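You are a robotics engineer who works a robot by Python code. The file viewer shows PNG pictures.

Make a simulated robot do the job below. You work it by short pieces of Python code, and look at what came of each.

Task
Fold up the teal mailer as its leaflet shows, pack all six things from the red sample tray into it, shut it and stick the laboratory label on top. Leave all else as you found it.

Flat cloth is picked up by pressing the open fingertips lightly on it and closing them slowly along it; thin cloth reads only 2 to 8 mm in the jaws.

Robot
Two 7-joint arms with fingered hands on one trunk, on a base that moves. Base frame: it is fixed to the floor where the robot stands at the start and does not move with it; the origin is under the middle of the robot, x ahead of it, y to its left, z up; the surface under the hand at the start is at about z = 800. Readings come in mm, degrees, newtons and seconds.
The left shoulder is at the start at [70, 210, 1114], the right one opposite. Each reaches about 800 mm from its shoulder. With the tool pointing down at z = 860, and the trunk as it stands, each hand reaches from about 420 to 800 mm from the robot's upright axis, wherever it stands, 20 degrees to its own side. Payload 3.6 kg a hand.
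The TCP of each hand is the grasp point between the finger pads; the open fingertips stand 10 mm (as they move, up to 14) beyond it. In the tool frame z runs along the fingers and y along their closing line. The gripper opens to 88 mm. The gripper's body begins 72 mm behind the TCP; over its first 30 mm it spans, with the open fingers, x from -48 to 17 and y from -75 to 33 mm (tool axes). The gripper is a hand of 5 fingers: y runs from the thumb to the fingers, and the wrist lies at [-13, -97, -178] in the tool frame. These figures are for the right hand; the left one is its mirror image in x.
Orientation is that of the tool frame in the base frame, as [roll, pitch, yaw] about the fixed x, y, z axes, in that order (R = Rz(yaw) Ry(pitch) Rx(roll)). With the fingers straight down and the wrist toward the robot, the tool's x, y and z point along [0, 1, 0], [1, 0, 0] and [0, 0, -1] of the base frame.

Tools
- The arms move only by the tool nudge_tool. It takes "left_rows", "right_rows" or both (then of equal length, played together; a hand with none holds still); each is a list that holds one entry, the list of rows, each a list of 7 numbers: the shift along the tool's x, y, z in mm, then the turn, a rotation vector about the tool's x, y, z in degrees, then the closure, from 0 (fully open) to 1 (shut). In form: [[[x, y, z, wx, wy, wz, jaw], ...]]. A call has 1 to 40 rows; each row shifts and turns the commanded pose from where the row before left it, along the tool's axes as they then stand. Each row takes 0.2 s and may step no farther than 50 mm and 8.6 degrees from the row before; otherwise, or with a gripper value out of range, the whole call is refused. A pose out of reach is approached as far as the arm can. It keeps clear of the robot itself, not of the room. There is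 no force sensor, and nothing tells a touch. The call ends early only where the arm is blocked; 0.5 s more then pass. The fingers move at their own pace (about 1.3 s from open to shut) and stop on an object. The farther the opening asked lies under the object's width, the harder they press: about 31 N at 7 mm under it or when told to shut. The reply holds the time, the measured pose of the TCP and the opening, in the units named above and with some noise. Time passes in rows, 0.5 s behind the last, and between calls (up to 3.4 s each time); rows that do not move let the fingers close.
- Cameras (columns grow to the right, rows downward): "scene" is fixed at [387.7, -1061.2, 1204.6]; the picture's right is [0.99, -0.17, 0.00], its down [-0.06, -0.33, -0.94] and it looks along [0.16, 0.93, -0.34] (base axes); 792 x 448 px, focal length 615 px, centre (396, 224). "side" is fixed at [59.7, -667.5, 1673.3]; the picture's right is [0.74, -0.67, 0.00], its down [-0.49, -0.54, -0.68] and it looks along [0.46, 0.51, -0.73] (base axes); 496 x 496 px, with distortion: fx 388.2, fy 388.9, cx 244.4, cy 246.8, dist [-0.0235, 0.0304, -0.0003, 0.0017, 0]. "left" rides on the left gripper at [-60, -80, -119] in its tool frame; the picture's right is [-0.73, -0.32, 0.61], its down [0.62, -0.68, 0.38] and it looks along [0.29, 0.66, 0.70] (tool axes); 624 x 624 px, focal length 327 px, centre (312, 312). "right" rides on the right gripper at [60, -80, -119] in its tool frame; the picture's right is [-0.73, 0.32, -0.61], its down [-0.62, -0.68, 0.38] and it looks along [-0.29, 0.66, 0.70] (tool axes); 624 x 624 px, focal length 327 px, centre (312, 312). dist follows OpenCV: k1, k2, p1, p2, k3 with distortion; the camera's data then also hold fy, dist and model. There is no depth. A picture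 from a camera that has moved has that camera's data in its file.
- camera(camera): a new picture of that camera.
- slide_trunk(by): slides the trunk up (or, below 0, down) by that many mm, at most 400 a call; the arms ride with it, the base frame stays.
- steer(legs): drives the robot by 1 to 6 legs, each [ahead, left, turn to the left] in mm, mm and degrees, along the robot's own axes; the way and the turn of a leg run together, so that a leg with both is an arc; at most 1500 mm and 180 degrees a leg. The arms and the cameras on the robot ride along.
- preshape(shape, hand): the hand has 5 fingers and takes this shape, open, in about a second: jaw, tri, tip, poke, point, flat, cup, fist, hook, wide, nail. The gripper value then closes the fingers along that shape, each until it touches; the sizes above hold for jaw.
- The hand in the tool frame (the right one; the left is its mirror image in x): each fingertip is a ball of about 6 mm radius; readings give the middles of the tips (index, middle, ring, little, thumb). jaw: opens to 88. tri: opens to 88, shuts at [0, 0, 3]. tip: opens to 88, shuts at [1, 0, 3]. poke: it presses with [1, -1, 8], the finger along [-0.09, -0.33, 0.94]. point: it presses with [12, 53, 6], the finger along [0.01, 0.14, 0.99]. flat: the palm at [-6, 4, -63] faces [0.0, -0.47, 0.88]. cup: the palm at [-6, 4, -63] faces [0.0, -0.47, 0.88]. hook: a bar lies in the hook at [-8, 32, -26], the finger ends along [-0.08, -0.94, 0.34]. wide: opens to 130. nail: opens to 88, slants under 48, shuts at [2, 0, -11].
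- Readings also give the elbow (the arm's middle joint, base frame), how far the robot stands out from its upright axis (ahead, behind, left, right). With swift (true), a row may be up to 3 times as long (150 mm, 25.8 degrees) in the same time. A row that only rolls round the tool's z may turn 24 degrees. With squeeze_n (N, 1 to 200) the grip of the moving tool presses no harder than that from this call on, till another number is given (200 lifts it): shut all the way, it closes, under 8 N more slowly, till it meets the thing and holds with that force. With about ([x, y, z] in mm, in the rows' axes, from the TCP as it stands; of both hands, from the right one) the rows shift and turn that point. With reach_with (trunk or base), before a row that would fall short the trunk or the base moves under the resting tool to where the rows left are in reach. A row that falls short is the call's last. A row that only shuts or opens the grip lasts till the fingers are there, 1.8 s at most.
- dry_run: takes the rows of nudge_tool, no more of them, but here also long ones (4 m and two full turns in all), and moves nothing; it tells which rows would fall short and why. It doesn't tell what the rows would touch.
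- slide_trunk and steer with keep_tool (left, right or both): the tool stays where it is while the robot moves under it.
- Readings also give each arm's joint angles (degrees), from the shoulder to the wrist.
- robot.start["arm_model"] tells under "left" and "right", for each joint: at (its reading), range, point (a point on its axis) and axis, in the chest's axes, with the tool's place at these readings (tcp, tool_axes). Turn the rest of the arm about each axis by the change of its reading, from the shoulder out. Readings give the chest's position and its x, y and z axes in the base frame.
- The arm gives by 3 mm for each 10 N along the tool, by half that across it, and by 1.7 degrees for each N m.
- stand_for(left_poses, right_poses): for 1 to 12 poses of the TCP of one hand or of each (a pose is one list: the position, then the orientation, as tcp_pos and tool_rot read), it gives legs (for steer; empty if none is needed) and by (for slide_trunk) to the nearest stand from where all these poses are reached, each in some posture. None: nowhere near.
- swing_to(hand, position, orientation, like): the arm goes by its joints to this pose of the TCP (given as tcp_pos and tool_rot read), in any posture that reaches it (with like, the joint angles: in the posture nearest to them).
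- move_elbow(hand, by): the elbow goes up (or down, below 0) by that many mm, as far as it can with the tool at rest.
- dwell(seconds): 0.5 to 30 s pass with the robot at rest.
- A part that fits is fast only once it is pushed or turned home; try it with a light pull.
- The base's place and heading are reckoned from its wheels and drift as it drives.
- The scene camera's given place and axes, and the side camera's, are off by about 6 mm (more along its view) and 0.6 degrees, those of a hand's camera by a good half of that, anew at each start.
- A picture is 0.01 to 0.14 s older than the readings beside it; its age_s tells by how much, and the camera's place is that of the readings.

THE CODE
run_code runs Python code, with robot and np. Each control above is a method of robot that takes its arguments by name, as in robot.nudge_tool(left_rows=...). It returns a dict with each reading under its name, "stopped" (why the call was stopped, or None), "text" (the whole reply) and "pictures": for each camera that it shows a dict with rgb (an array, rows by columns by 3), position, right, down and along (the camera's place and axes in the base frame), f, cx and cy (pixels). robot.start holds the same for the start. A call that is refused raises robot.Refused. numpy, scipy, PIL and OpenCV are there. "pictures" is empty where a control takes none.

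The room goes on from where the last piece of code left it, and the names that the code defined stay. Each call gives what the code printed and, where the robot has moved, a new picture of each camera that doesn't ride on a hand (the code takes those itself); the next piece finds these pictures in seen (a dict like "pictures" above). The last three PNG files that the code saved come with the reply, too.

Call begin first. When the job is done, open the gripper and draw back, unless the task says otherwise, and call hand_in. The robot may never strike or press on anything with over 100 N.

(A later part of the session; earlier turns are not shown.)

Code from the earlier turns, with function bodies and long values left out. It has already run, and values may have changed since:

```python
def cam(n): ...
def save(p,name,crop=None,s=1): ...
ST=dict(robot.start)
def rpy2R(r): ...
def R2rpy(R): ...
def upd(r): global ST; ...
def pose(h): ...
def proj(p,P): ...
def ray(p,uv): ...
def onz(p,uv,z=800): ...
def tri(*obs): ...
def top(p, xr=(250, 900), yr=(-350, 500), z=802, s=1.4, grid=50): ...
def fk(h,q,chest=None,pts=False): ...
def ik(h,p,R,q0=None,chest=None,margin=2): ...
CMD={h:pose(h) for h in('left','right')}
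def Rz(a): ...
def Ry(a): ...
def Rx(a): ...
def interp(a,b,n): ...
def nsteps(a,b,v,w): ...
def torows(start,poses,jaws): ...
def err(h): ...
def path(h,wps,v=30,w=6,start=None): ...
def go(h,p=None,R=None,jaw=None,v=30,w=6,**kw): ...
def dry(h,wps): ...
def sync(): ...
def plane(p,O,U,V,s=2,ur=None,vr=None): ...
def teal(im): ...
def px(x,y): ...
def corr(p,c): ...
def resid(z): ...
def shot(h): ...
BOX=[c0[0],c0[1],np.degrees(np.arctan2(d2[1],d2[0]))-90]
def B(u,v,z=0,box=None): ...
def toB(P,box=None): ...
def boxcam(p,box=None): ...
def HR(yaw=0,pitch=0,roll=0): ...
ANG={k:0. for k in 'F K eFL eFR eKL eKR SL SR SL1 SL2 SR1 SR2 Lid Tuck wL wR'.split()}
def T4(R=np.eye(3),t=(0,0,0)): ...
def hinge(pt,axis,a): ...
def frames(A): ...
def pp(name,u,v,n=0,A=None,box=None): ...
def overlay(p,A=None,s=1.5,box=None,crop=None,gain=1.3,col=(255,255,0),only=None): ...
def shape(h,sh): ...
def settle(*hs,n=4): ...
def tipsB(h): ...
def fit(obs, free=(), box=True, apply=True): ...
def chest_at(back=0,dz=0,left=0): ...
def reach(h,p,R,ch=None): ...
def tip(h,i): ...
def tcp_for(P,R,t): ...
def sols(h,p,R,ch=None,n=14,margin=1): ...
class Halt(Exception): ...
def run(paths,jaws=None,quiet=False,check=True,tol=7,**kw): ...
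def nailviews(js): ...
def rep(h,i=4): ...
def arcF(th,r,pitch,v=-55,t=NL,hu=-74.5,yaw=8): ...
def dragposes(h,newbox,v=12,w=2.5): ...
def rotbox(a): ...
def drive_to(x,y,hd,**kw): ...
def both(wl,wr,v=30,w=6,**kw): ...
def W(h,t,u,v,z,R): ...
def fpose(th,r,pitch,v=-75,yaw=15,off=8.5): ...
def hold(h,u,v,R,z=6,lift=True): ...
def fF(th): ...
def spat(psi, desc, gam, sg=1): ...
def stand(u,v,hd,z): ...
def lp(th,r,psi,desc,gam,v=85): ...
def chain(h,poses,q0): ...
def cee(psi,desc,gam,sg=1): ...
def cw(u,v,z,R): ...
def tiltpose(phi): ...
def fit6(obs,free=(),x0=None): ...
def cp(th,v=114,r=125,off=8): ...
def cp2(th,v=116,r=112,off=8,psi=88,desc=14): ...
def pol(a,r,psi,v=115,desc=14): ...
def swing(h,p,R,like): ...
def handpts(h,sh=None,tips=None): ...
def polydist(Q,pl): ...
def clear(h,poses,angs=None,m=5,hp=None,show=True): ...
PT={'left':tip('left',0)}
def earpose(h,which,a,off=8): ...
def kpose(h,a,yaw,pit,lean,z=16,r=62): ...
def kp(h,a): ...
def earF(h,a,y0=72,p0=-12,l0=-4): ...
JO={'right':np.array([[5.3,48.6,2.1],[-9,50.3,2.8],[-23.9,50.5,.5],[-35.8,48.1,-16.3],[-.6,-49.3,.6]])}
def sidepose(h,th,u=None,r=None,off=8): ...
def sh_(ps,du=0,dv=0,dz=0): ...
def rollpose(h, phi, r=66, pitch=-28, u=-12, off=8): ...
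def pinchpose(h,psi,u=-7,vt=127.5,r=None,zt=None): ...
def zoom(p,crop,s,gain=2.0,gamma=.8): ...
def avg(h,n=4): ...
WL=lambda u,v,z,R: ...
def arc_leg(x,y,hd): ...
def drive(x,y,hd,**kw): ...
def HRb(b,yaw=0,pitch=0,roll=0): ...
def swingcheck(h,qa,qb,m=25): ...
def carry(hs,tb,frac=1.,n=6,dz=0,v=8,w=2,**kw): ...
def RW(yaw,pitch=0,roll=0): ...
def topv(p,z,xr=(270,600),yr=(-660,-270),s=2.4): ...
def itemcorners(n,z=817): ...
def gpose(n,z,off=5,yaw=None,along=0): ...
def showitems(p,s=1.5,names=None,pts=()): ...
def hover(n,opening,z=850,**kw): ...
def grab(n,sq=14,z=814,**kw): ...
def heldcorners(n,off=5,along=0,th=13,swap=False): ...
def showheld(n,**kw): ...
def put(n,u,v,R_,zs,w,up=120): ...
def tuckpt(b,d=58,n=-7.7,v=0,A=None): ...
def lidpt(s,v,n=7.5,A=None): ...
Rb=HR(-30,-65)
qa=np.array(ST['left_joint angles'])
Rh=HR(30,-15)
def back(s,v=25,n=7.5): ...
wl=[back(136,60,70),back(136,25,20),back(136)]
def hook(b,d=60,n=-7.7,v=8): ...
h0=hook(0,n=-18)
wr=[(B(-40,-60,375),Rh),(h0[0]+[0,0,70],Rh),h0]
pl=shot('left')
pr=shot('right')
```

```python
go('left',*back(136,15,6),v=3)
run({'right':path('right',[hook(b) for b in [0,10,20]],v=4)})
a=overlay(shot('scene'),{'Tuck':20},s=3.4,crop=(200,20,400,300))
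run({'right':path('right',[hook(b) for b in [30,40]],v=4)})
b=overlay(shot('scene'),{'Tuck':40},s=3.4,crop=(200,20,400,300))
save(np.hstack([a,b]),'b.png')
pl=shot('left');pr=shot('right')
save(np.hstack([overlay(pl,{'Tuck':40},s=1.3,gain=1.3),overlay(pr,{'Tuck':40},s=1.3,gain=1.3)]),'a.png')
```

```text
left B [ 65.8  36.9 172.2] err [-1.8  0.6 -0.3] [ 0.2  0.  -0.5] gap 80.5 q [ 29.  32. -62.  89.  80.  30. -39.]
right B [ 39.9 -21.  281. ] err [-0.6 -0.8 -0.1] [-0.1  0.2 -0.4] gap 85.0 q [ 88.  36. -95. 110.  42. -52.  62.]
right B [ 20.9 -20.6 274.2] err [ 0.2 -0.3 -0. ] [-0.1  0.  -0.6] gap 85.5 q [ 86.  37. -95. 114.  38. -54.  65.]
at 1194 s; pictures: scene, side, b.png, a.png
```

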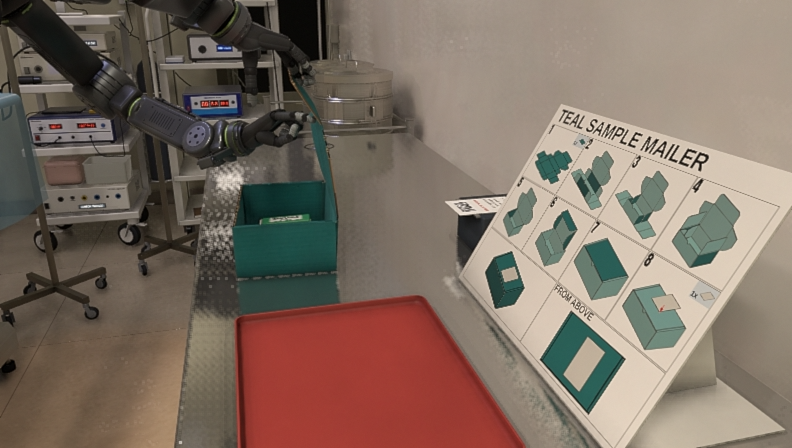

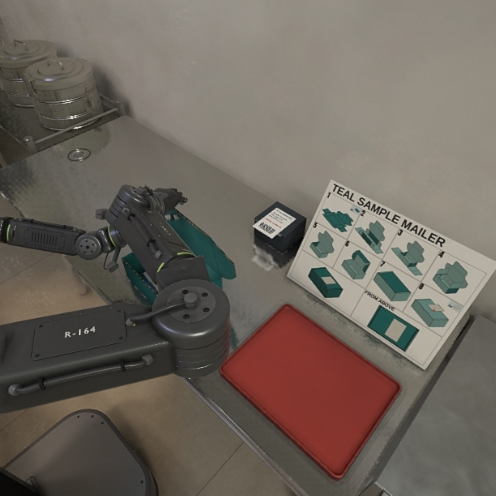

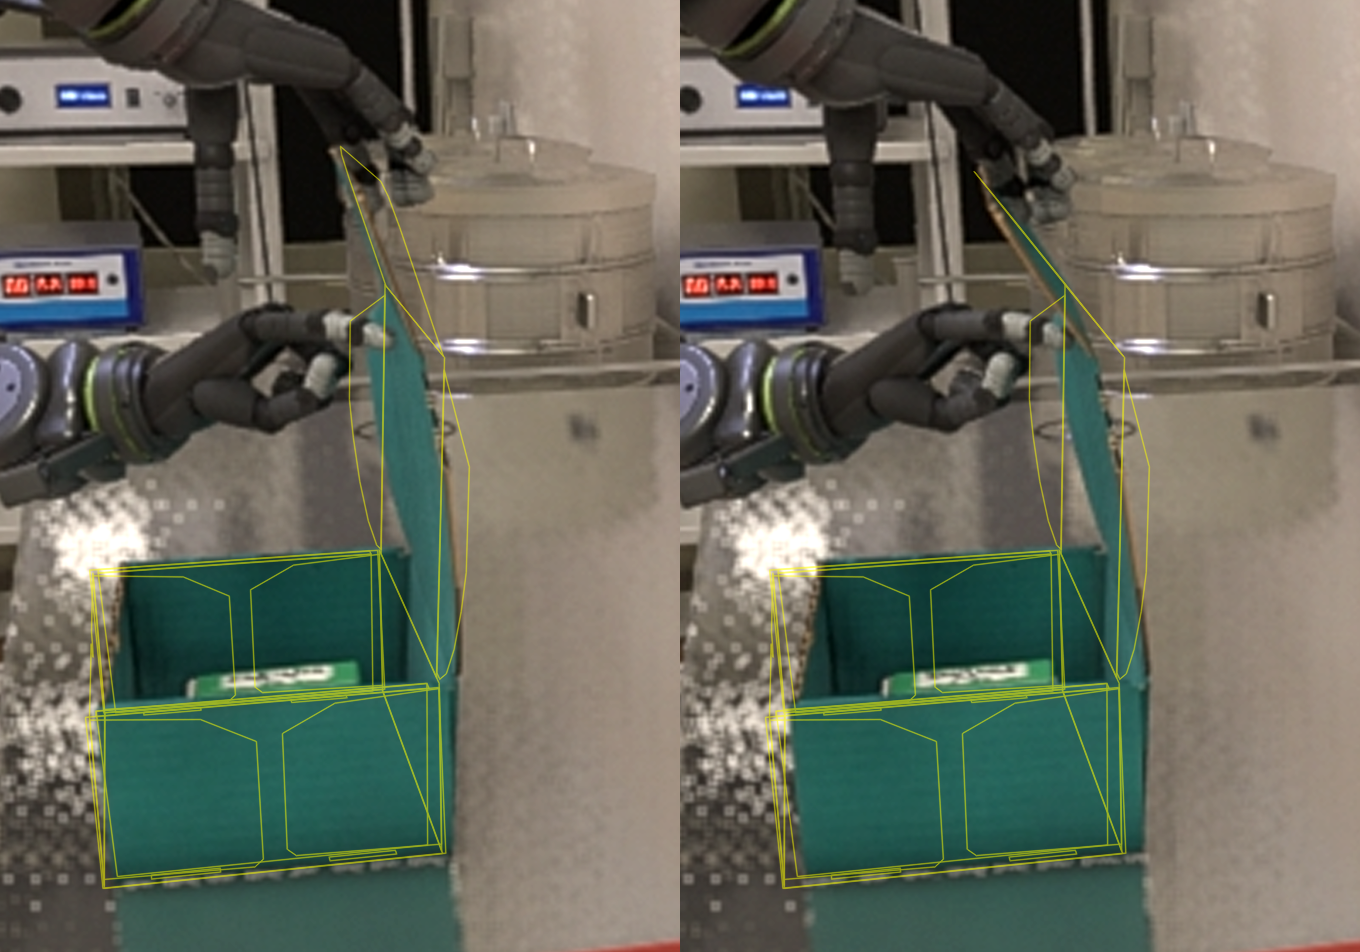

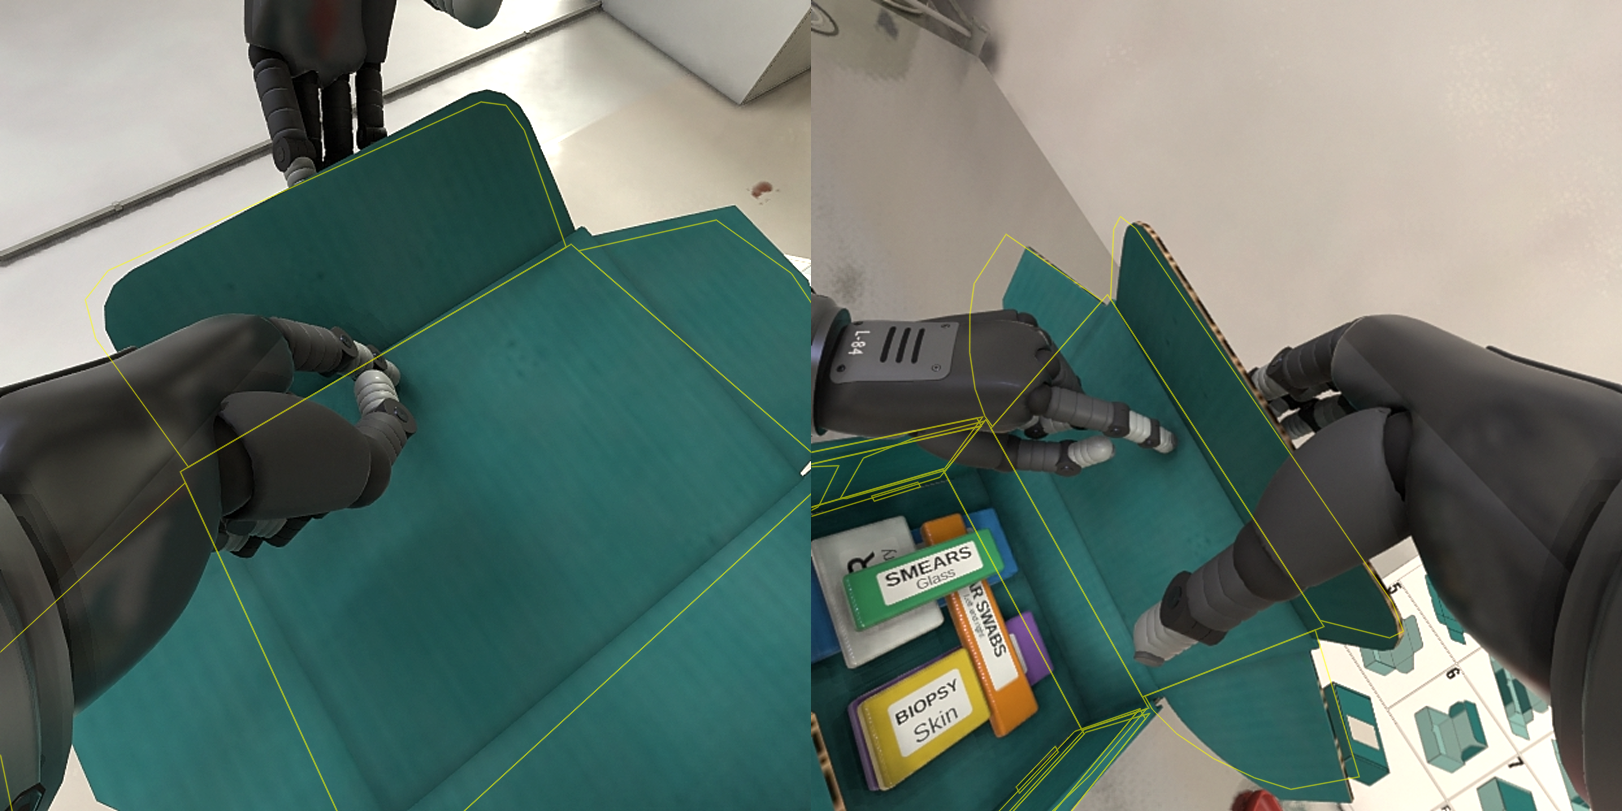

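```python
sc=shot('scene')
def scp(x,y,crop=(200,20),s=3.4): return (crop[0]+x/s,crop[1]+y/s)
ANG.update(Tuck=24,Lid=10)
fit([(pl,'Lid',(308.5,-104),(578,230),1.3),(pl,'wR',(277,-182),(735,206),1.3),(pr,'Lid',(308.5,104),(1112-811,298),1.3),(pr,'wL',(277,182),(1028-811,249),1.3),(pr,'K',(160.5,-112),(1157-811,707),1.3),
     (pr,'Tuck',(380,98),(1135-811,225),1.3),(pl,'Tuck',(380,-98),(505,96),1.3),(pl,'Tuck',(380,98),(112,285),1.3),
     (sc,'base',(-77.5,-120,-1.5),scp(128,880),1),(sc,'base',(78.5,-120,-1.5),scp(463,853),1),(sc,'F',(-158.5,115.5),scp(140,563),1),(sc,'K',(160.5,112),scp(420,550),1)],free=['Lid','Tuck'])
print(tipsB('left')[0],tipsB('right')[0],toB(lidpt(136,15)),toB(tuckpt(ANG['Tuck'],60,-7.7,8)))
Mi=np.linalg.inv(frames(ANG)['Tuck']);print(Mi@np.r_[tipsB('right')[0],1]);Mi=np.linalg.inv(frames(ANG)['Lid']);print(Mi@np.r_[tipsB('left')[0],1])
save(np.hstack([overlay(pl,s=1.3,gain=1.3),overlay(pr,s=1.3,gain=1.3)]),'a.png')
```

```text
box [359.7 -47.5   2.1] {'Lid': np.float64(4.3), 'Tuck': np.float64(28.5)} res [ 2.5  0.7 -1.  -1.2  4.2  8.1 -5.7 -2.8  2.4 -3.5  4.2 -2.1  4.7 -2.5 -4.1  8.  -1.2  3.4  1.3  2.5 -3.8  2.5 -1.9  0.8]
[ 63.3  21.9 219.6] [ 44.2  11.  283. ] [ 64.7  15.  220.4] [ 47.   8. 288.]
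[365.6  11.   -1.2   1. ]
[295.8  21.9  10.5   1. ]
at 1194 s; pictures: a.png
```

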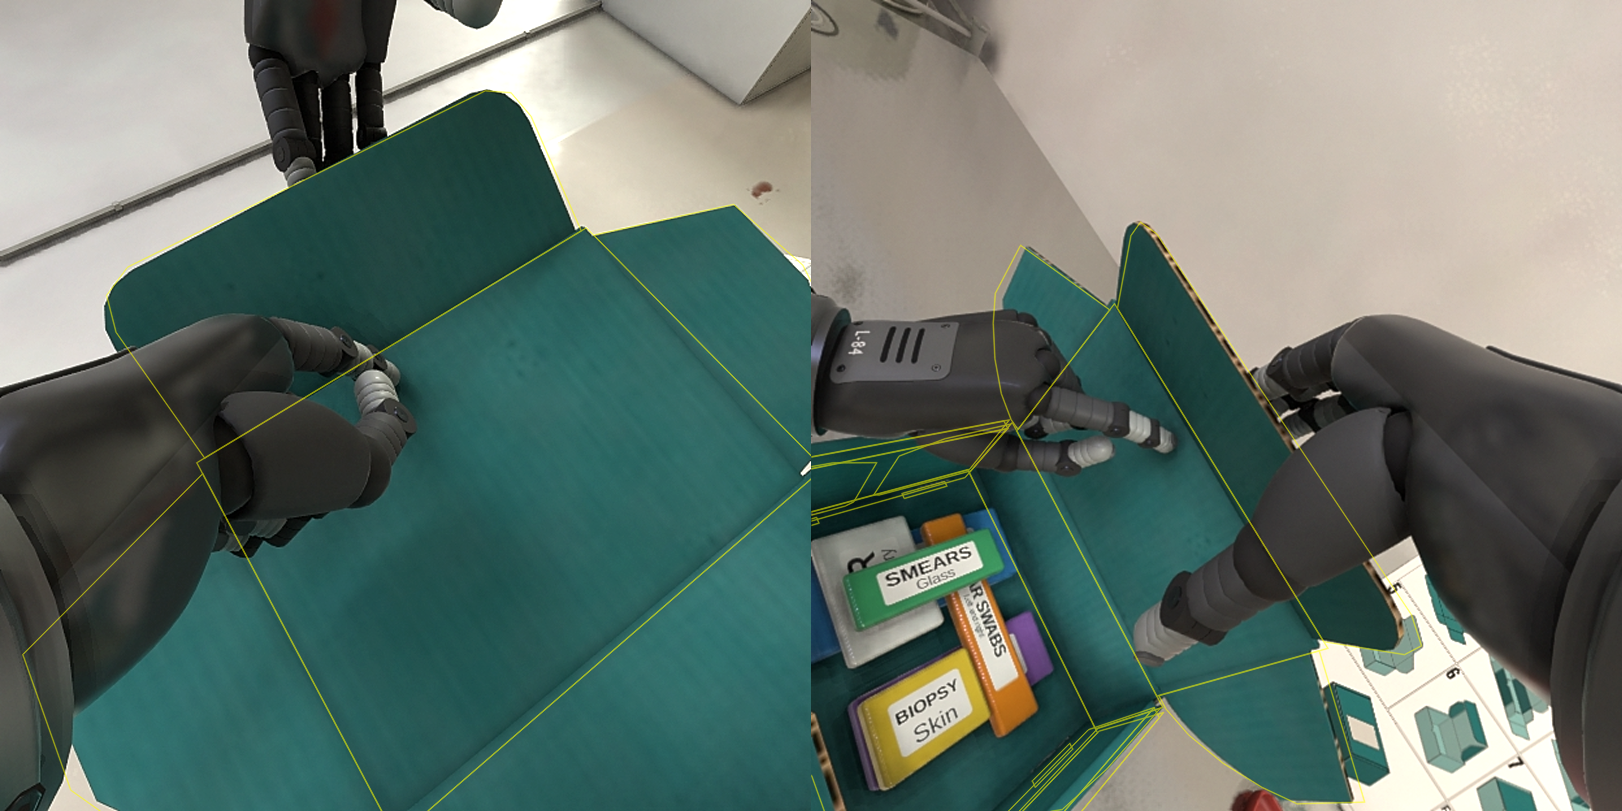

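```python
run({'right':path('right',[hook(b,d=58,v=16) for b in [38,46,55,65]],v=4)})
sc=shot('scene');save(overlay(sc,{'Tuck':65},s=3.4,crop=(200,20,400,300)),'b.png')
pl=shot('left');pr=shot('right')
save(np.hstack([overlay(pl,{'Tuck':65},s=1.3,gain=1.3),overlay(pr,{'Tuck':65},s=1.3,gain=1.3)]),'a.png')
```

```text
right B [-16.4 -13.8 250.7] err [ 0.1 -0.1  0.3] [-0.1 -0.1 -0.6] gap 85.3 q [ 82.  38. -96. 118.  32. -57.  69.]
at 1196 s; pictures: scene, side, b.png, a.png
```

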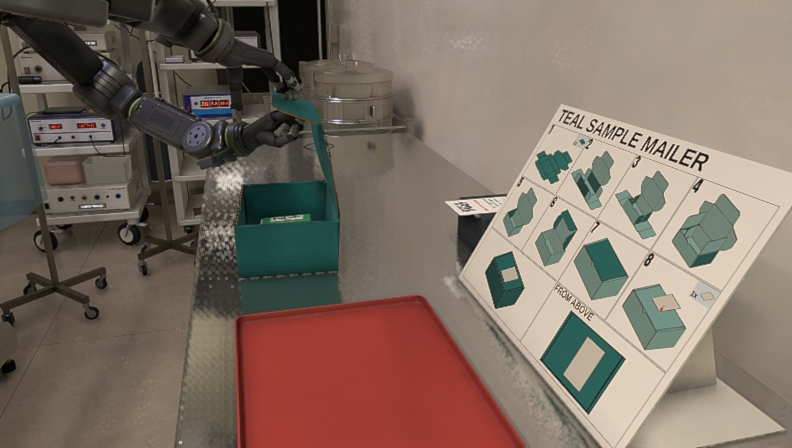

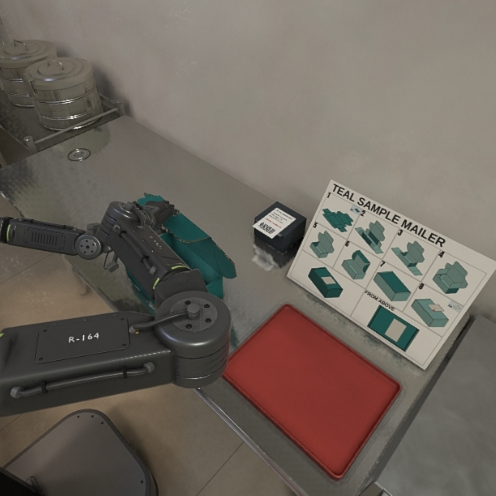

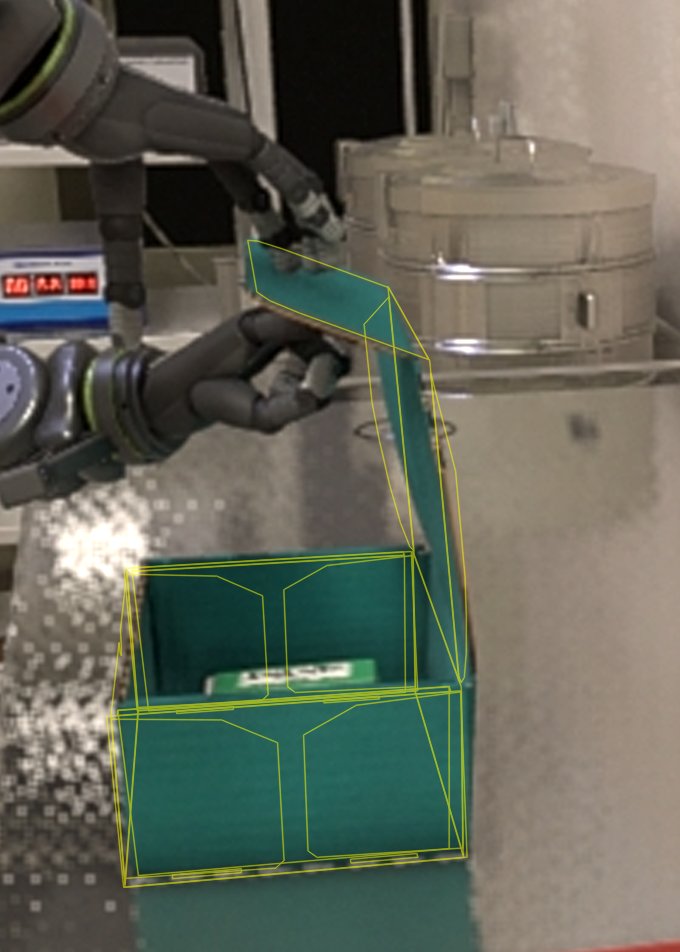

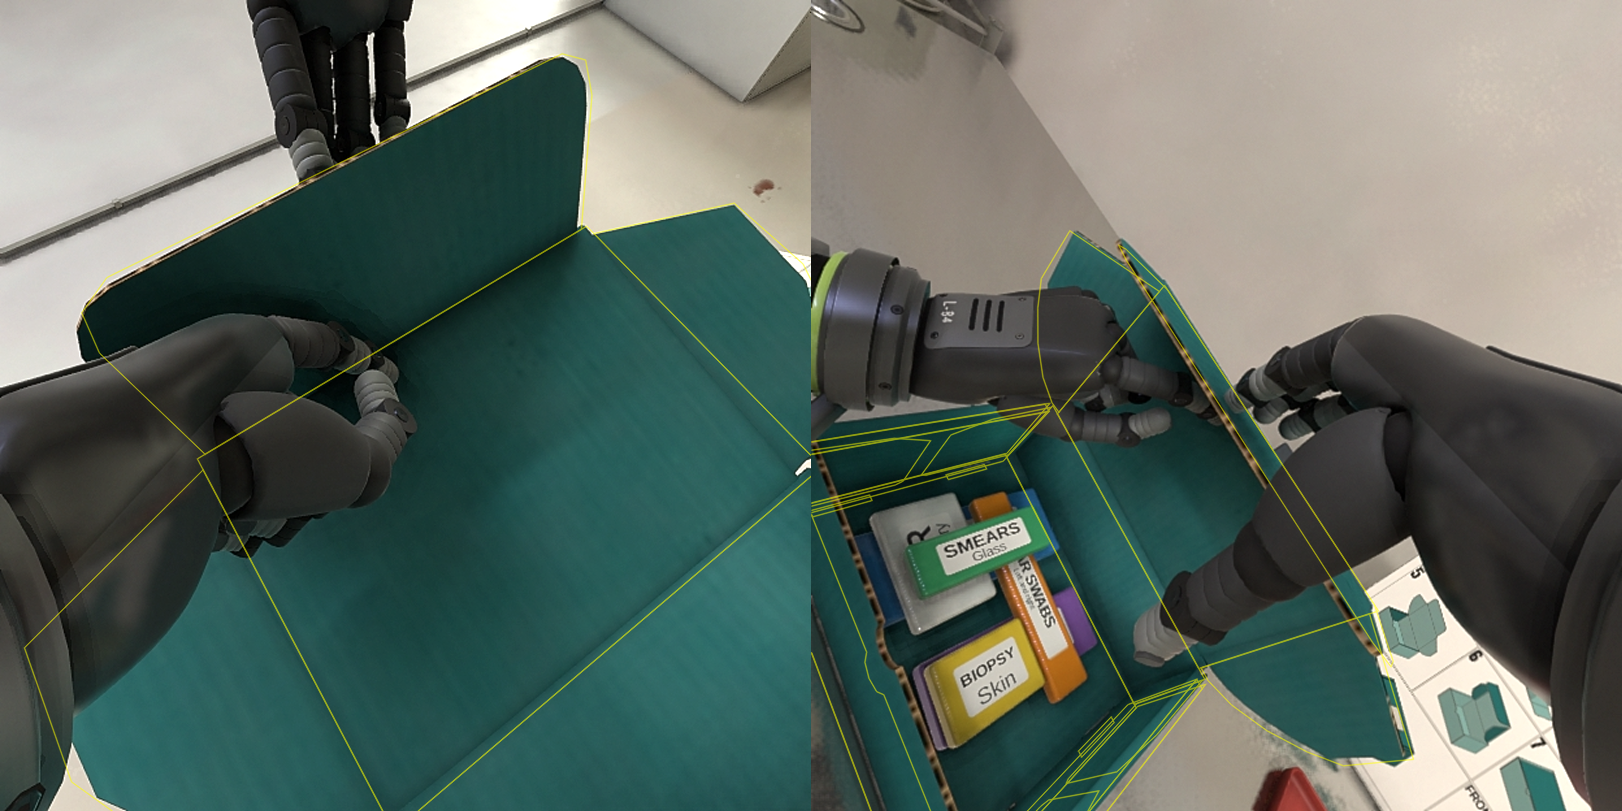

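```python
import inspect
print(BOX,ANG)
print(pose('left'),pose('right'))
```

```text
[np.float64(359.7250759387465), np.float64(-47.49476101698833), np.float64(2.111319263431748)] {'F': np.float64(90.77574670738272), 'K': np.float64(88.56751085503917), 'eFL': 90, 'eFR': 90, 'eKL': 90, 'eKR': 90, 'SL': 90, 'SR': 90, 'SL1': 90, 'SL2': 90, 'SR1': 90, 'SR2': 90, 'Lid': np.float64(4.3255305887358775), 'Tuck': np.float64(28.477832727703824), 'wL': 8, 'wR': 0.0}
(array([407.1,  -2.8, 971.6]), array([[ 0.4,  0.4,  0.8],
       [ 0.9, -0.2, -0.4],
       [ 0. ,  0.9, -0.4]])) (array([ 343.8,  -61.9, 1050.7]), array([[-0.6,  0.8,  0.2],
       [ 0.8,  0.5,  0.1],
       [-0. ,  0.3, -1. ]]))
at 1196 s; pictures: none, as the robot has not moved
```

```python
ps=avg('side',3);pl=avg('left',2);pr=avg('right',2);pc=avg('scene',3)
save(zoom(ps,(150,100,400,350),3,gain=1.3),'a.png')
save(np.hstack([pl['rgb'],pr['rgb']]),'b.png')
save(zoom(pc,(150,60,500,360),3,gain=1.3),'c.png')
```

```text
at 1196 s; pictures: a.png, b.png, c.png
```

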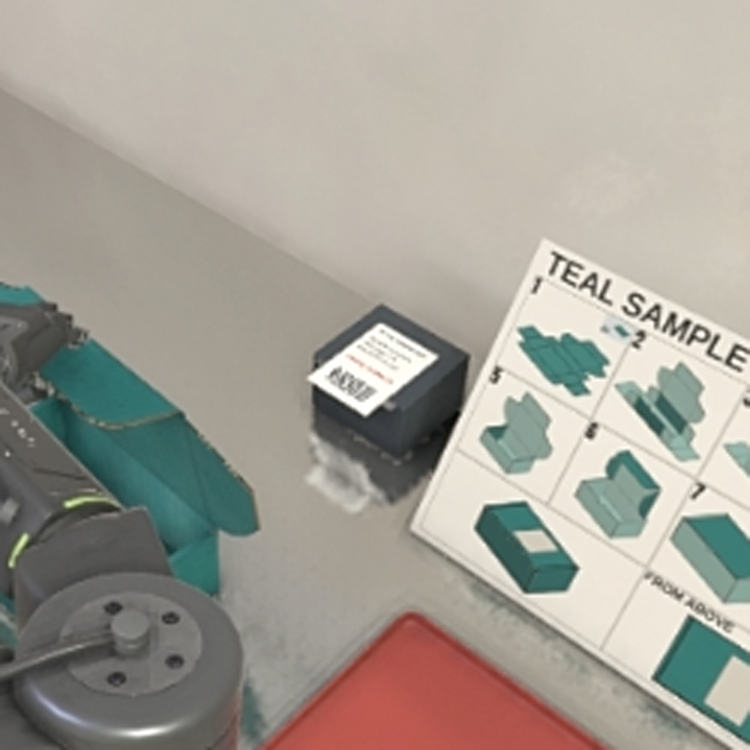

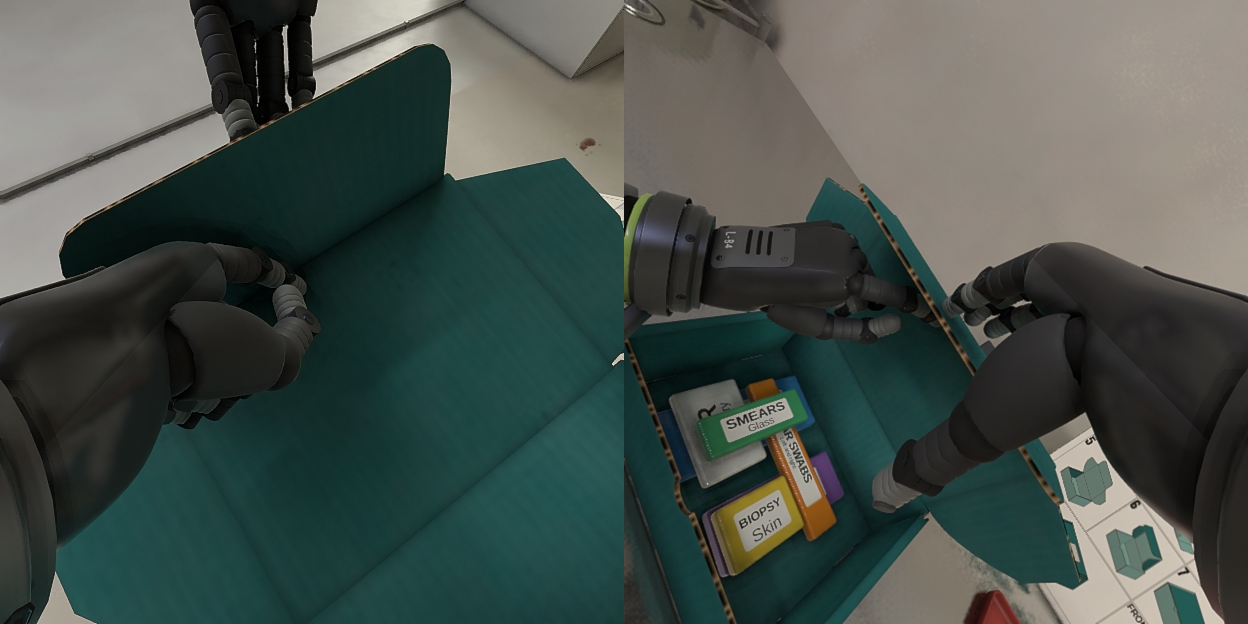

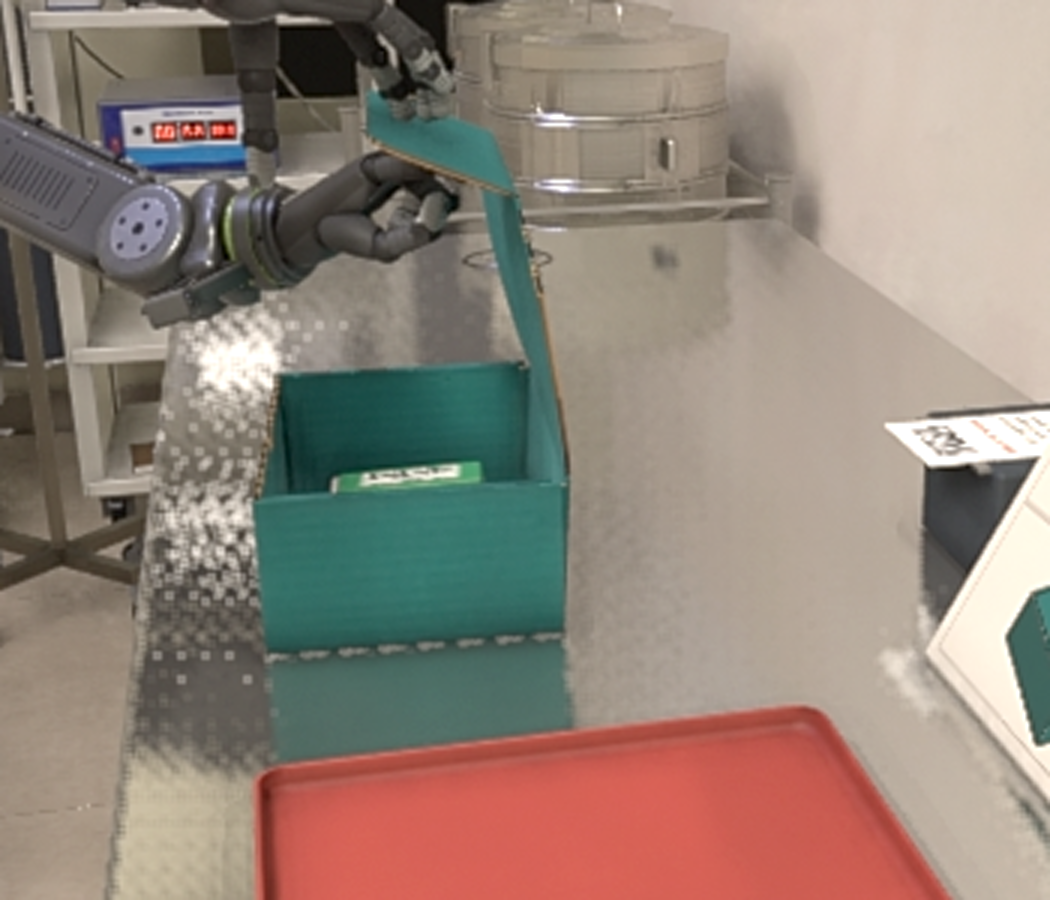

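```python
for s in (136,125,118,112,105):
    for b in (65,80,90,100):
        print(s,b,end=' ');clear('left',[back(s,15,6)],[{'Tuck':b}],m=6)
for b in (65,80,90,100):
    print(b,end=' ');clear('right',[hook(b,d=58,v=16)],[{'Tuck':b}],m=6)
print(tipsB('left'),tipsB('right'))
```

```text
136 65 left 1 poses; index/Tuck:-1.1@0, index_tip/Lid:-0.3@0, index/Lid:3.1@0
136 80 left 1 poses; index/Tuck:-8.9@0, index_tip/Lid:-0.3@0, middle/Tuck:2.5@0, index/Lid:3.1@0, ring/Tuck:3.5@0, index_tip/Tuck:5.5@0
136 90 left 1 poses; index/Tuck:-9.8@0, middle/Tuck:-8.2@0, ring/Tuck:-6.1@0, palm/Tuck:-4.9@0, little/Tuck:-1.7@0, index_tip/Lid:-0.3@0, index/Lid:3.1@0, index_tip/Tuck:4.4@0
136 100 left 1 poses; palm/Tuck:-15.7@0, little/Tuck:-10.2@0, middle/Tuck:-10.0@0, ring/Tuck:-6.8@0, index/Tuck:-6.6@0, index_tip/Lid:-0.3@0, index_tip/Tuck:3.0@0, index/Lid:3.1@0
125 65 left 1 poses; index_tip/Lid:-0.3@0, index/Lid:3.1@0
125 80 left 1 poses; index_tip/Lid:-0.3@0, index/Tuck:0.1@0, index/Lid:3.1@0
125 90 left 1 poses; index/Tuck:-6.2@0, index_tip/Lid:-0.3@0, middle/Tuck:2.8@0, index/Lid:3.1@0, ring/Tuck:4.9@0, palm/Tuck:5.9@0
125 100 left 1 poses; index/Tuck:-9.8@0, middle/Tuck:-8.1@0, palm/Tuck:-6.7@0, ring/Tuck:-5.0@0, index_tip/Lid:-0.3@0, little/Tuck:0.0@0, index/Lid:3.1@0
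118 65 left 1 poses; index_tip/Lid:-0.3@0, index/Lid:3.1@0
118 80 left 1 poses; index_tip/Lid:-0.3@0, index/Lid:3.1@0
118 90 left 1 poses; index_tip/Lid:-0.3@0, index/Tuck:0.8@0, index/Lid:3.1@0
118 100 left 1 poses; index/Tuck:-5.6@0, middle/Tuck:-1.2@0, index_tip/Lid:-0.3@0, palm/Tuck:-0.1@0, ring/Tuck:1.9@0, index/Lid:3.1@0
112 65 left 1 poses; index_tip/Lid:-0.3@0, index/Lid:3.1@0
112 80 left 1 poses; index_tip/Lid:-0.3@0, index/Lid:3.1@0
112 90 left 1 poses; index_tip/Lid:-0.3@0, index/Lid:3.1@0
112 100 left 1 poses; index_tip/Lid:-0.3@0, index/Tuck:0.3@0, index/Lid:3.1@0, middle/Tuck:4.7@0, palm/Tuck:5.7@0
105 65 left 1 poses; index_tip/Lid:-0.3@0, index/Lid:3.1@0
105 80 left 1 poses; index_tip/Lid:-0.3@0, index/Lid:3.1@0
105 90 left 1 poses; index_tip/Lid:-0.3@0, index/Lid:3.1@0
105 100 left 1 poses; index_tip/Lid:-0.3@0, index/Lid:3.1@0
65 right 1 poses; index_tip/Tuck:-5.1@0, index/Tuck:-0.0@0, middle_tip/Tuck:2.5@0
80 right 1 poses; index_tip/Tuck:-4.3@0, middle_tip/Tuck:0.1@0, index/Tuck:1.1@0, ring_tip/Tuck:3.8@0, middle/Tuck:5.5@0
90 right 1 poses; index_tip/Tuck:-3.6@0, middle_tip/Tuck:-1.5@0, ring_tip/Tuck:1.1@0, index/Tuck:1.9@0, middle/Tuck:3.9@0
100 right 1 poses; middle_tip/Tuck:-3.0@0, index_tip/Tuck:-2.7@0, ring_tip/Tuck:-1.8@0, middle/Tuck:2.3@0, index/Tuck:2.5@0, ring/Tuck:3.6@0
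[[ 62.2  22.5 220.3]
 [ 11.5  71.8 186.4]
 [ 13.2  85.3 186.3]
 [ 15.9  95.8 188.4]
 [ 32.2  34.6 205.4]] [[ 16.7  14.2 258.1]
 [ 30.1   3.2 260.8]
 [ 37.   -7.9 263.8]
 [ 37.8 -22.7 278.5]
 [-58.1 -39.6 236.3]]
at 1196 s; pictures: none, as the robot has not moved
```

```python
go('left',*back(110,15,6),v=8)
run({'right':path('right',[hook(b,d=58,v=16) for b in (69,73,78)],5,6)})
settle('left','right')
pc=avg('scene',2);pl=avg('left',1);pr=avg('right',1)
save(np.hstack([pl['rgb'],pr['rgb']]),'b.png')
save(overlay(pc,{'Tuck':78},s=3,crop=(150,60,500,360),gain=1.2),'c.png')
```

```text
left B [ 51.2  36.4 144.9] err [-1.4  0.8 -1. ] [ 0.2 -0.3 -0.5] gap 0.0 q [ 30.  30. -66.  83.  75.  34. -33.]
right B [-21.1 -13.5 239. ] err [0.6 0.2 0.8] [ 0.1 -0.1 -0.3] gap 84.8 q [ 80.  38. -96. 119.  29. -56.  70.]
at 1201 s; pictures: scene, side, b.png, c.png
```

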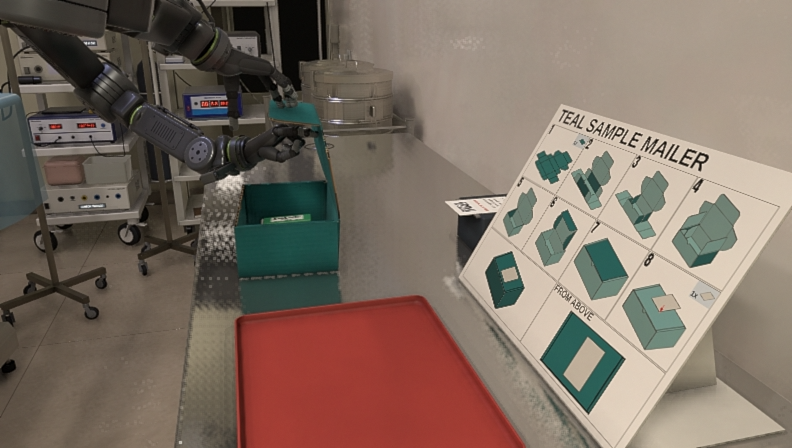

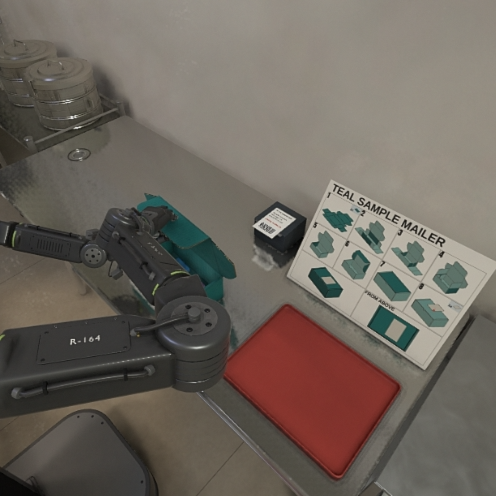

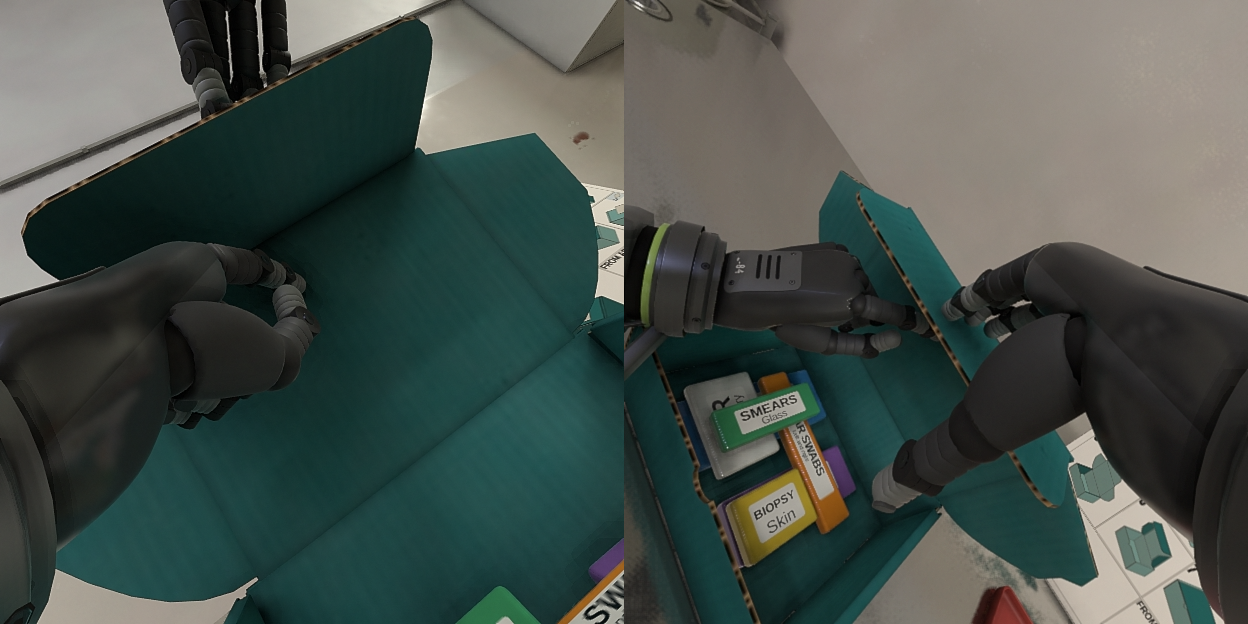

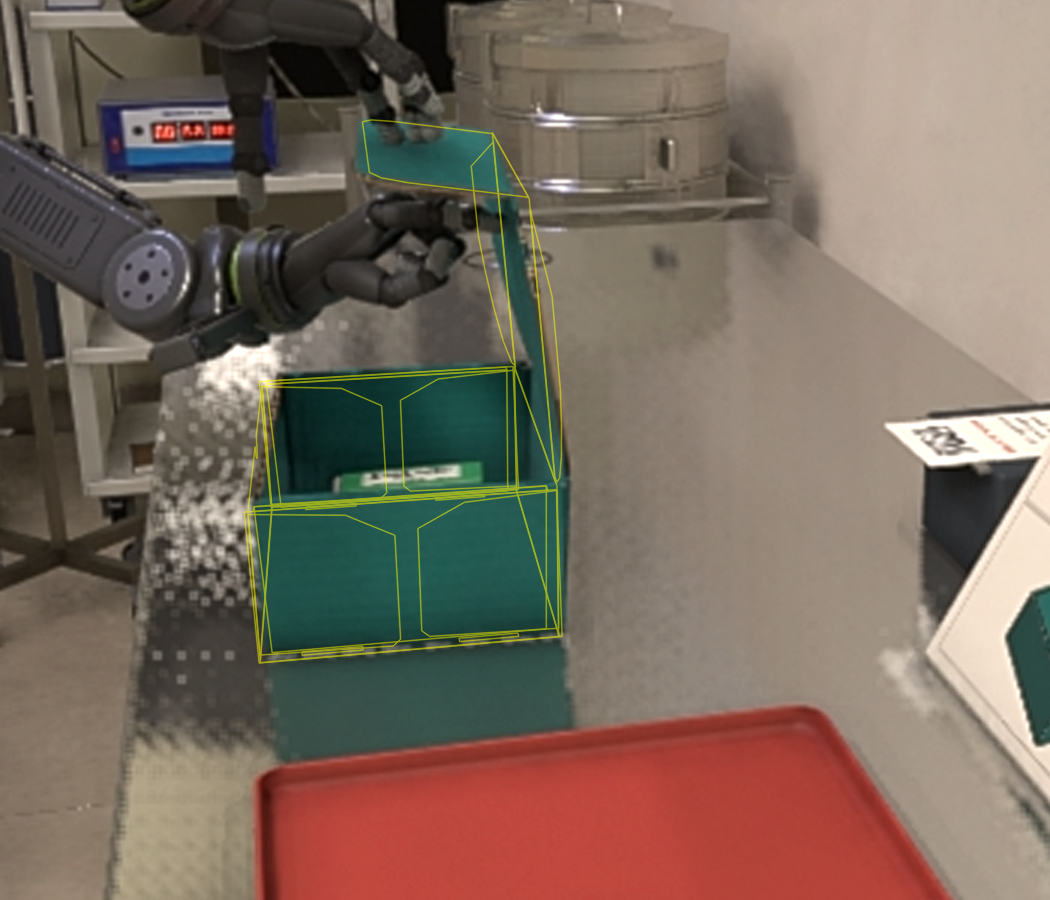

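```python
go('left',*back(100,15,3),v=8)
run({'right':path('right',[hook(b,d=58,v=16) for b in (83,88,93,98)],5,6)})
settle('left','right')
pc=avg('scene',2);pl=avg('left',1);pr=avg('right',1)
save(np.hstack([pl['rgb'],pr['rgb']]),'b.png')
save(overlay(pc,{'Tuck':98},s=3,crop=(150,60,500,360),gain=1.2),'c.png')
```

```text
left B [ 53.9  34.6 138. ] err [-2.1 -1.   1.9] [ 0.1 -0.2  0. ] gap 0.0 q [ 30.  28. -66.  80.  74.  35. -32.]
right B [-25.6 -15.3 218.3] err [-1.5 -1.6  0.3] [ 0.1 -0.1  0.1] gap 85.3 q [ 78.  38. -96. 118.  26. -56.  71.]
at 1206 s; pictures: scene, side, b.png, c.png
```

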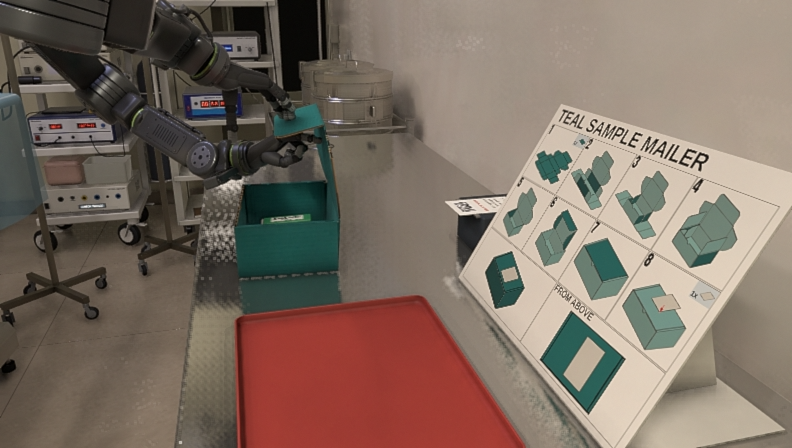

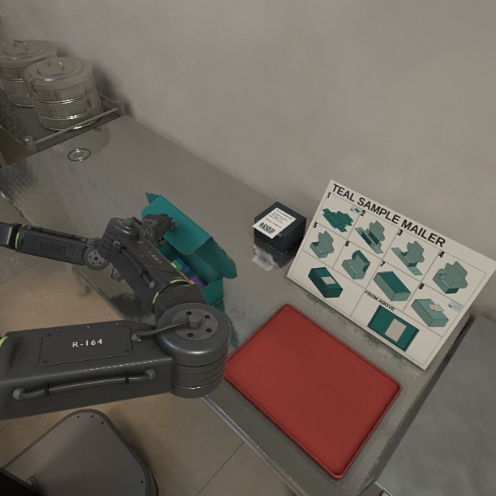

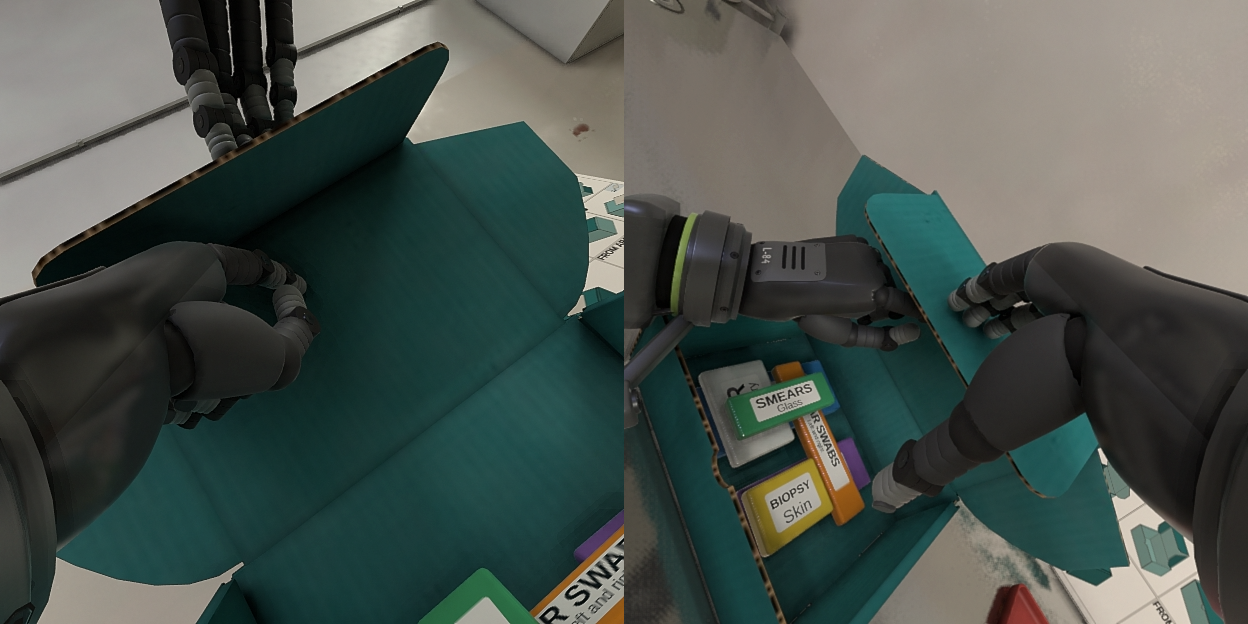

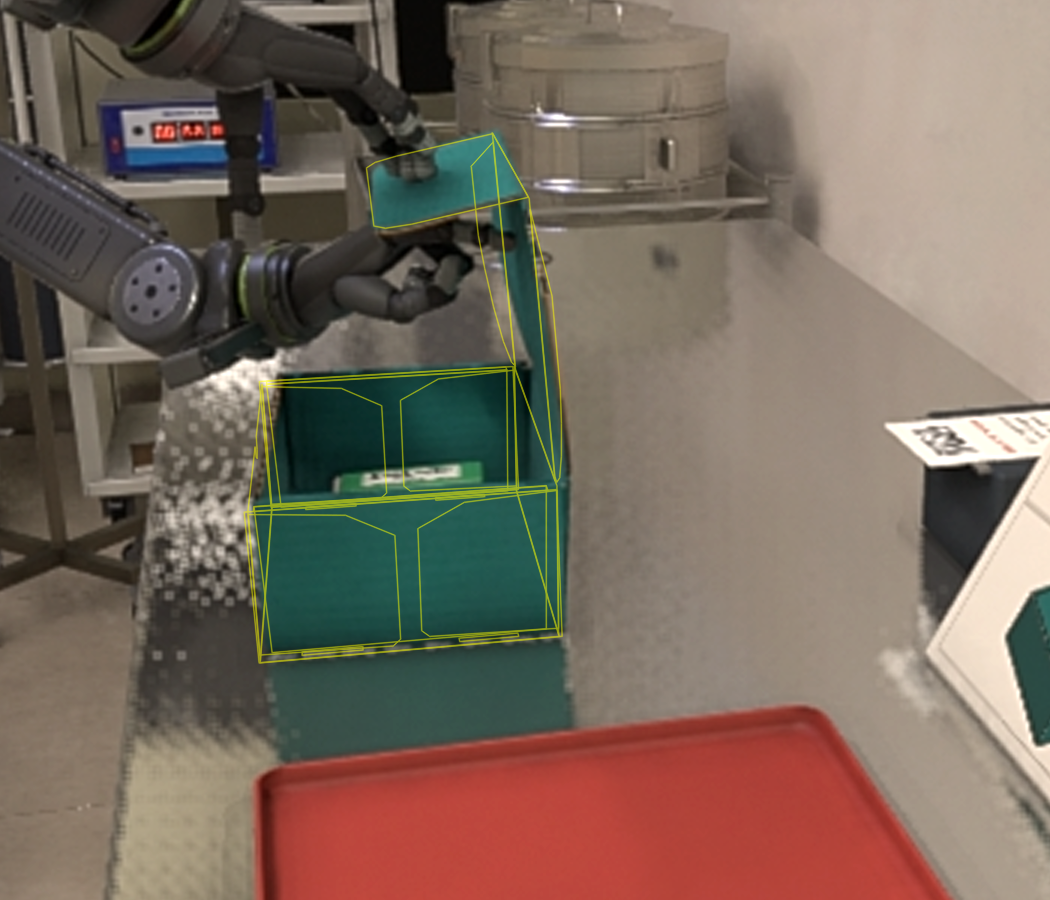

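```python
clear('left',[back(96,15,3)],[{'Tuck':107}],m=6)
go('left',*back(96,15,3),v=8)
run({'right':path('right',[hook(b,d=58,v=16) for b in (102,106)],5,6)})
settle('left','right')
pc=avg('scene',2)
save(overlay(pc,{'Tuck':106},s=3,crop=(150,60,500,360),gain=1.2),'b.png')
run({'right':path('right',[hook(b,d=58,v=16) for b in (98,90,80,70,60,50)],7,6)})
settle('left','right')
pc=avg('scene',2)
save(overlay(pc,{'Tuck':60},s=3,crop=(150,60,500,360),gain=1.2),'c.png')
```

```text
left 1 poses; index_tip/Lid:-3.3@0, flange/SL1:-0.1@0, flange/SL2:-0.1@0, index/Lid:0.0@0, flange/SL:0.6@0, flange/F:2.4@0, flange/eFL:3.5@0
left B [ 56.7  35.6 131.6] err [ 0.5  0.1 -0.5] [-0.3 -0.2  0.1] gap 0.2 q [ 31.  28. -67.  78.  72.  36. -30.]
right B [-23.3 -13.7 210. ] err [-0.3  0.   0.1] [ 0.  -0.   0.1] gap 85.2 q [ 78.  37. -98. 117.  25. -54.  71.]
right B [ -7.  -13.9 261.8] err [ 0.2 -0.1 -0.8] [-0.3  0.4  0.1] gap 85.4 q [ 84.  38. -95. 116.  35. -55.  67.]
at 1215 s; pictures: scene, side, b.png, c.png
```

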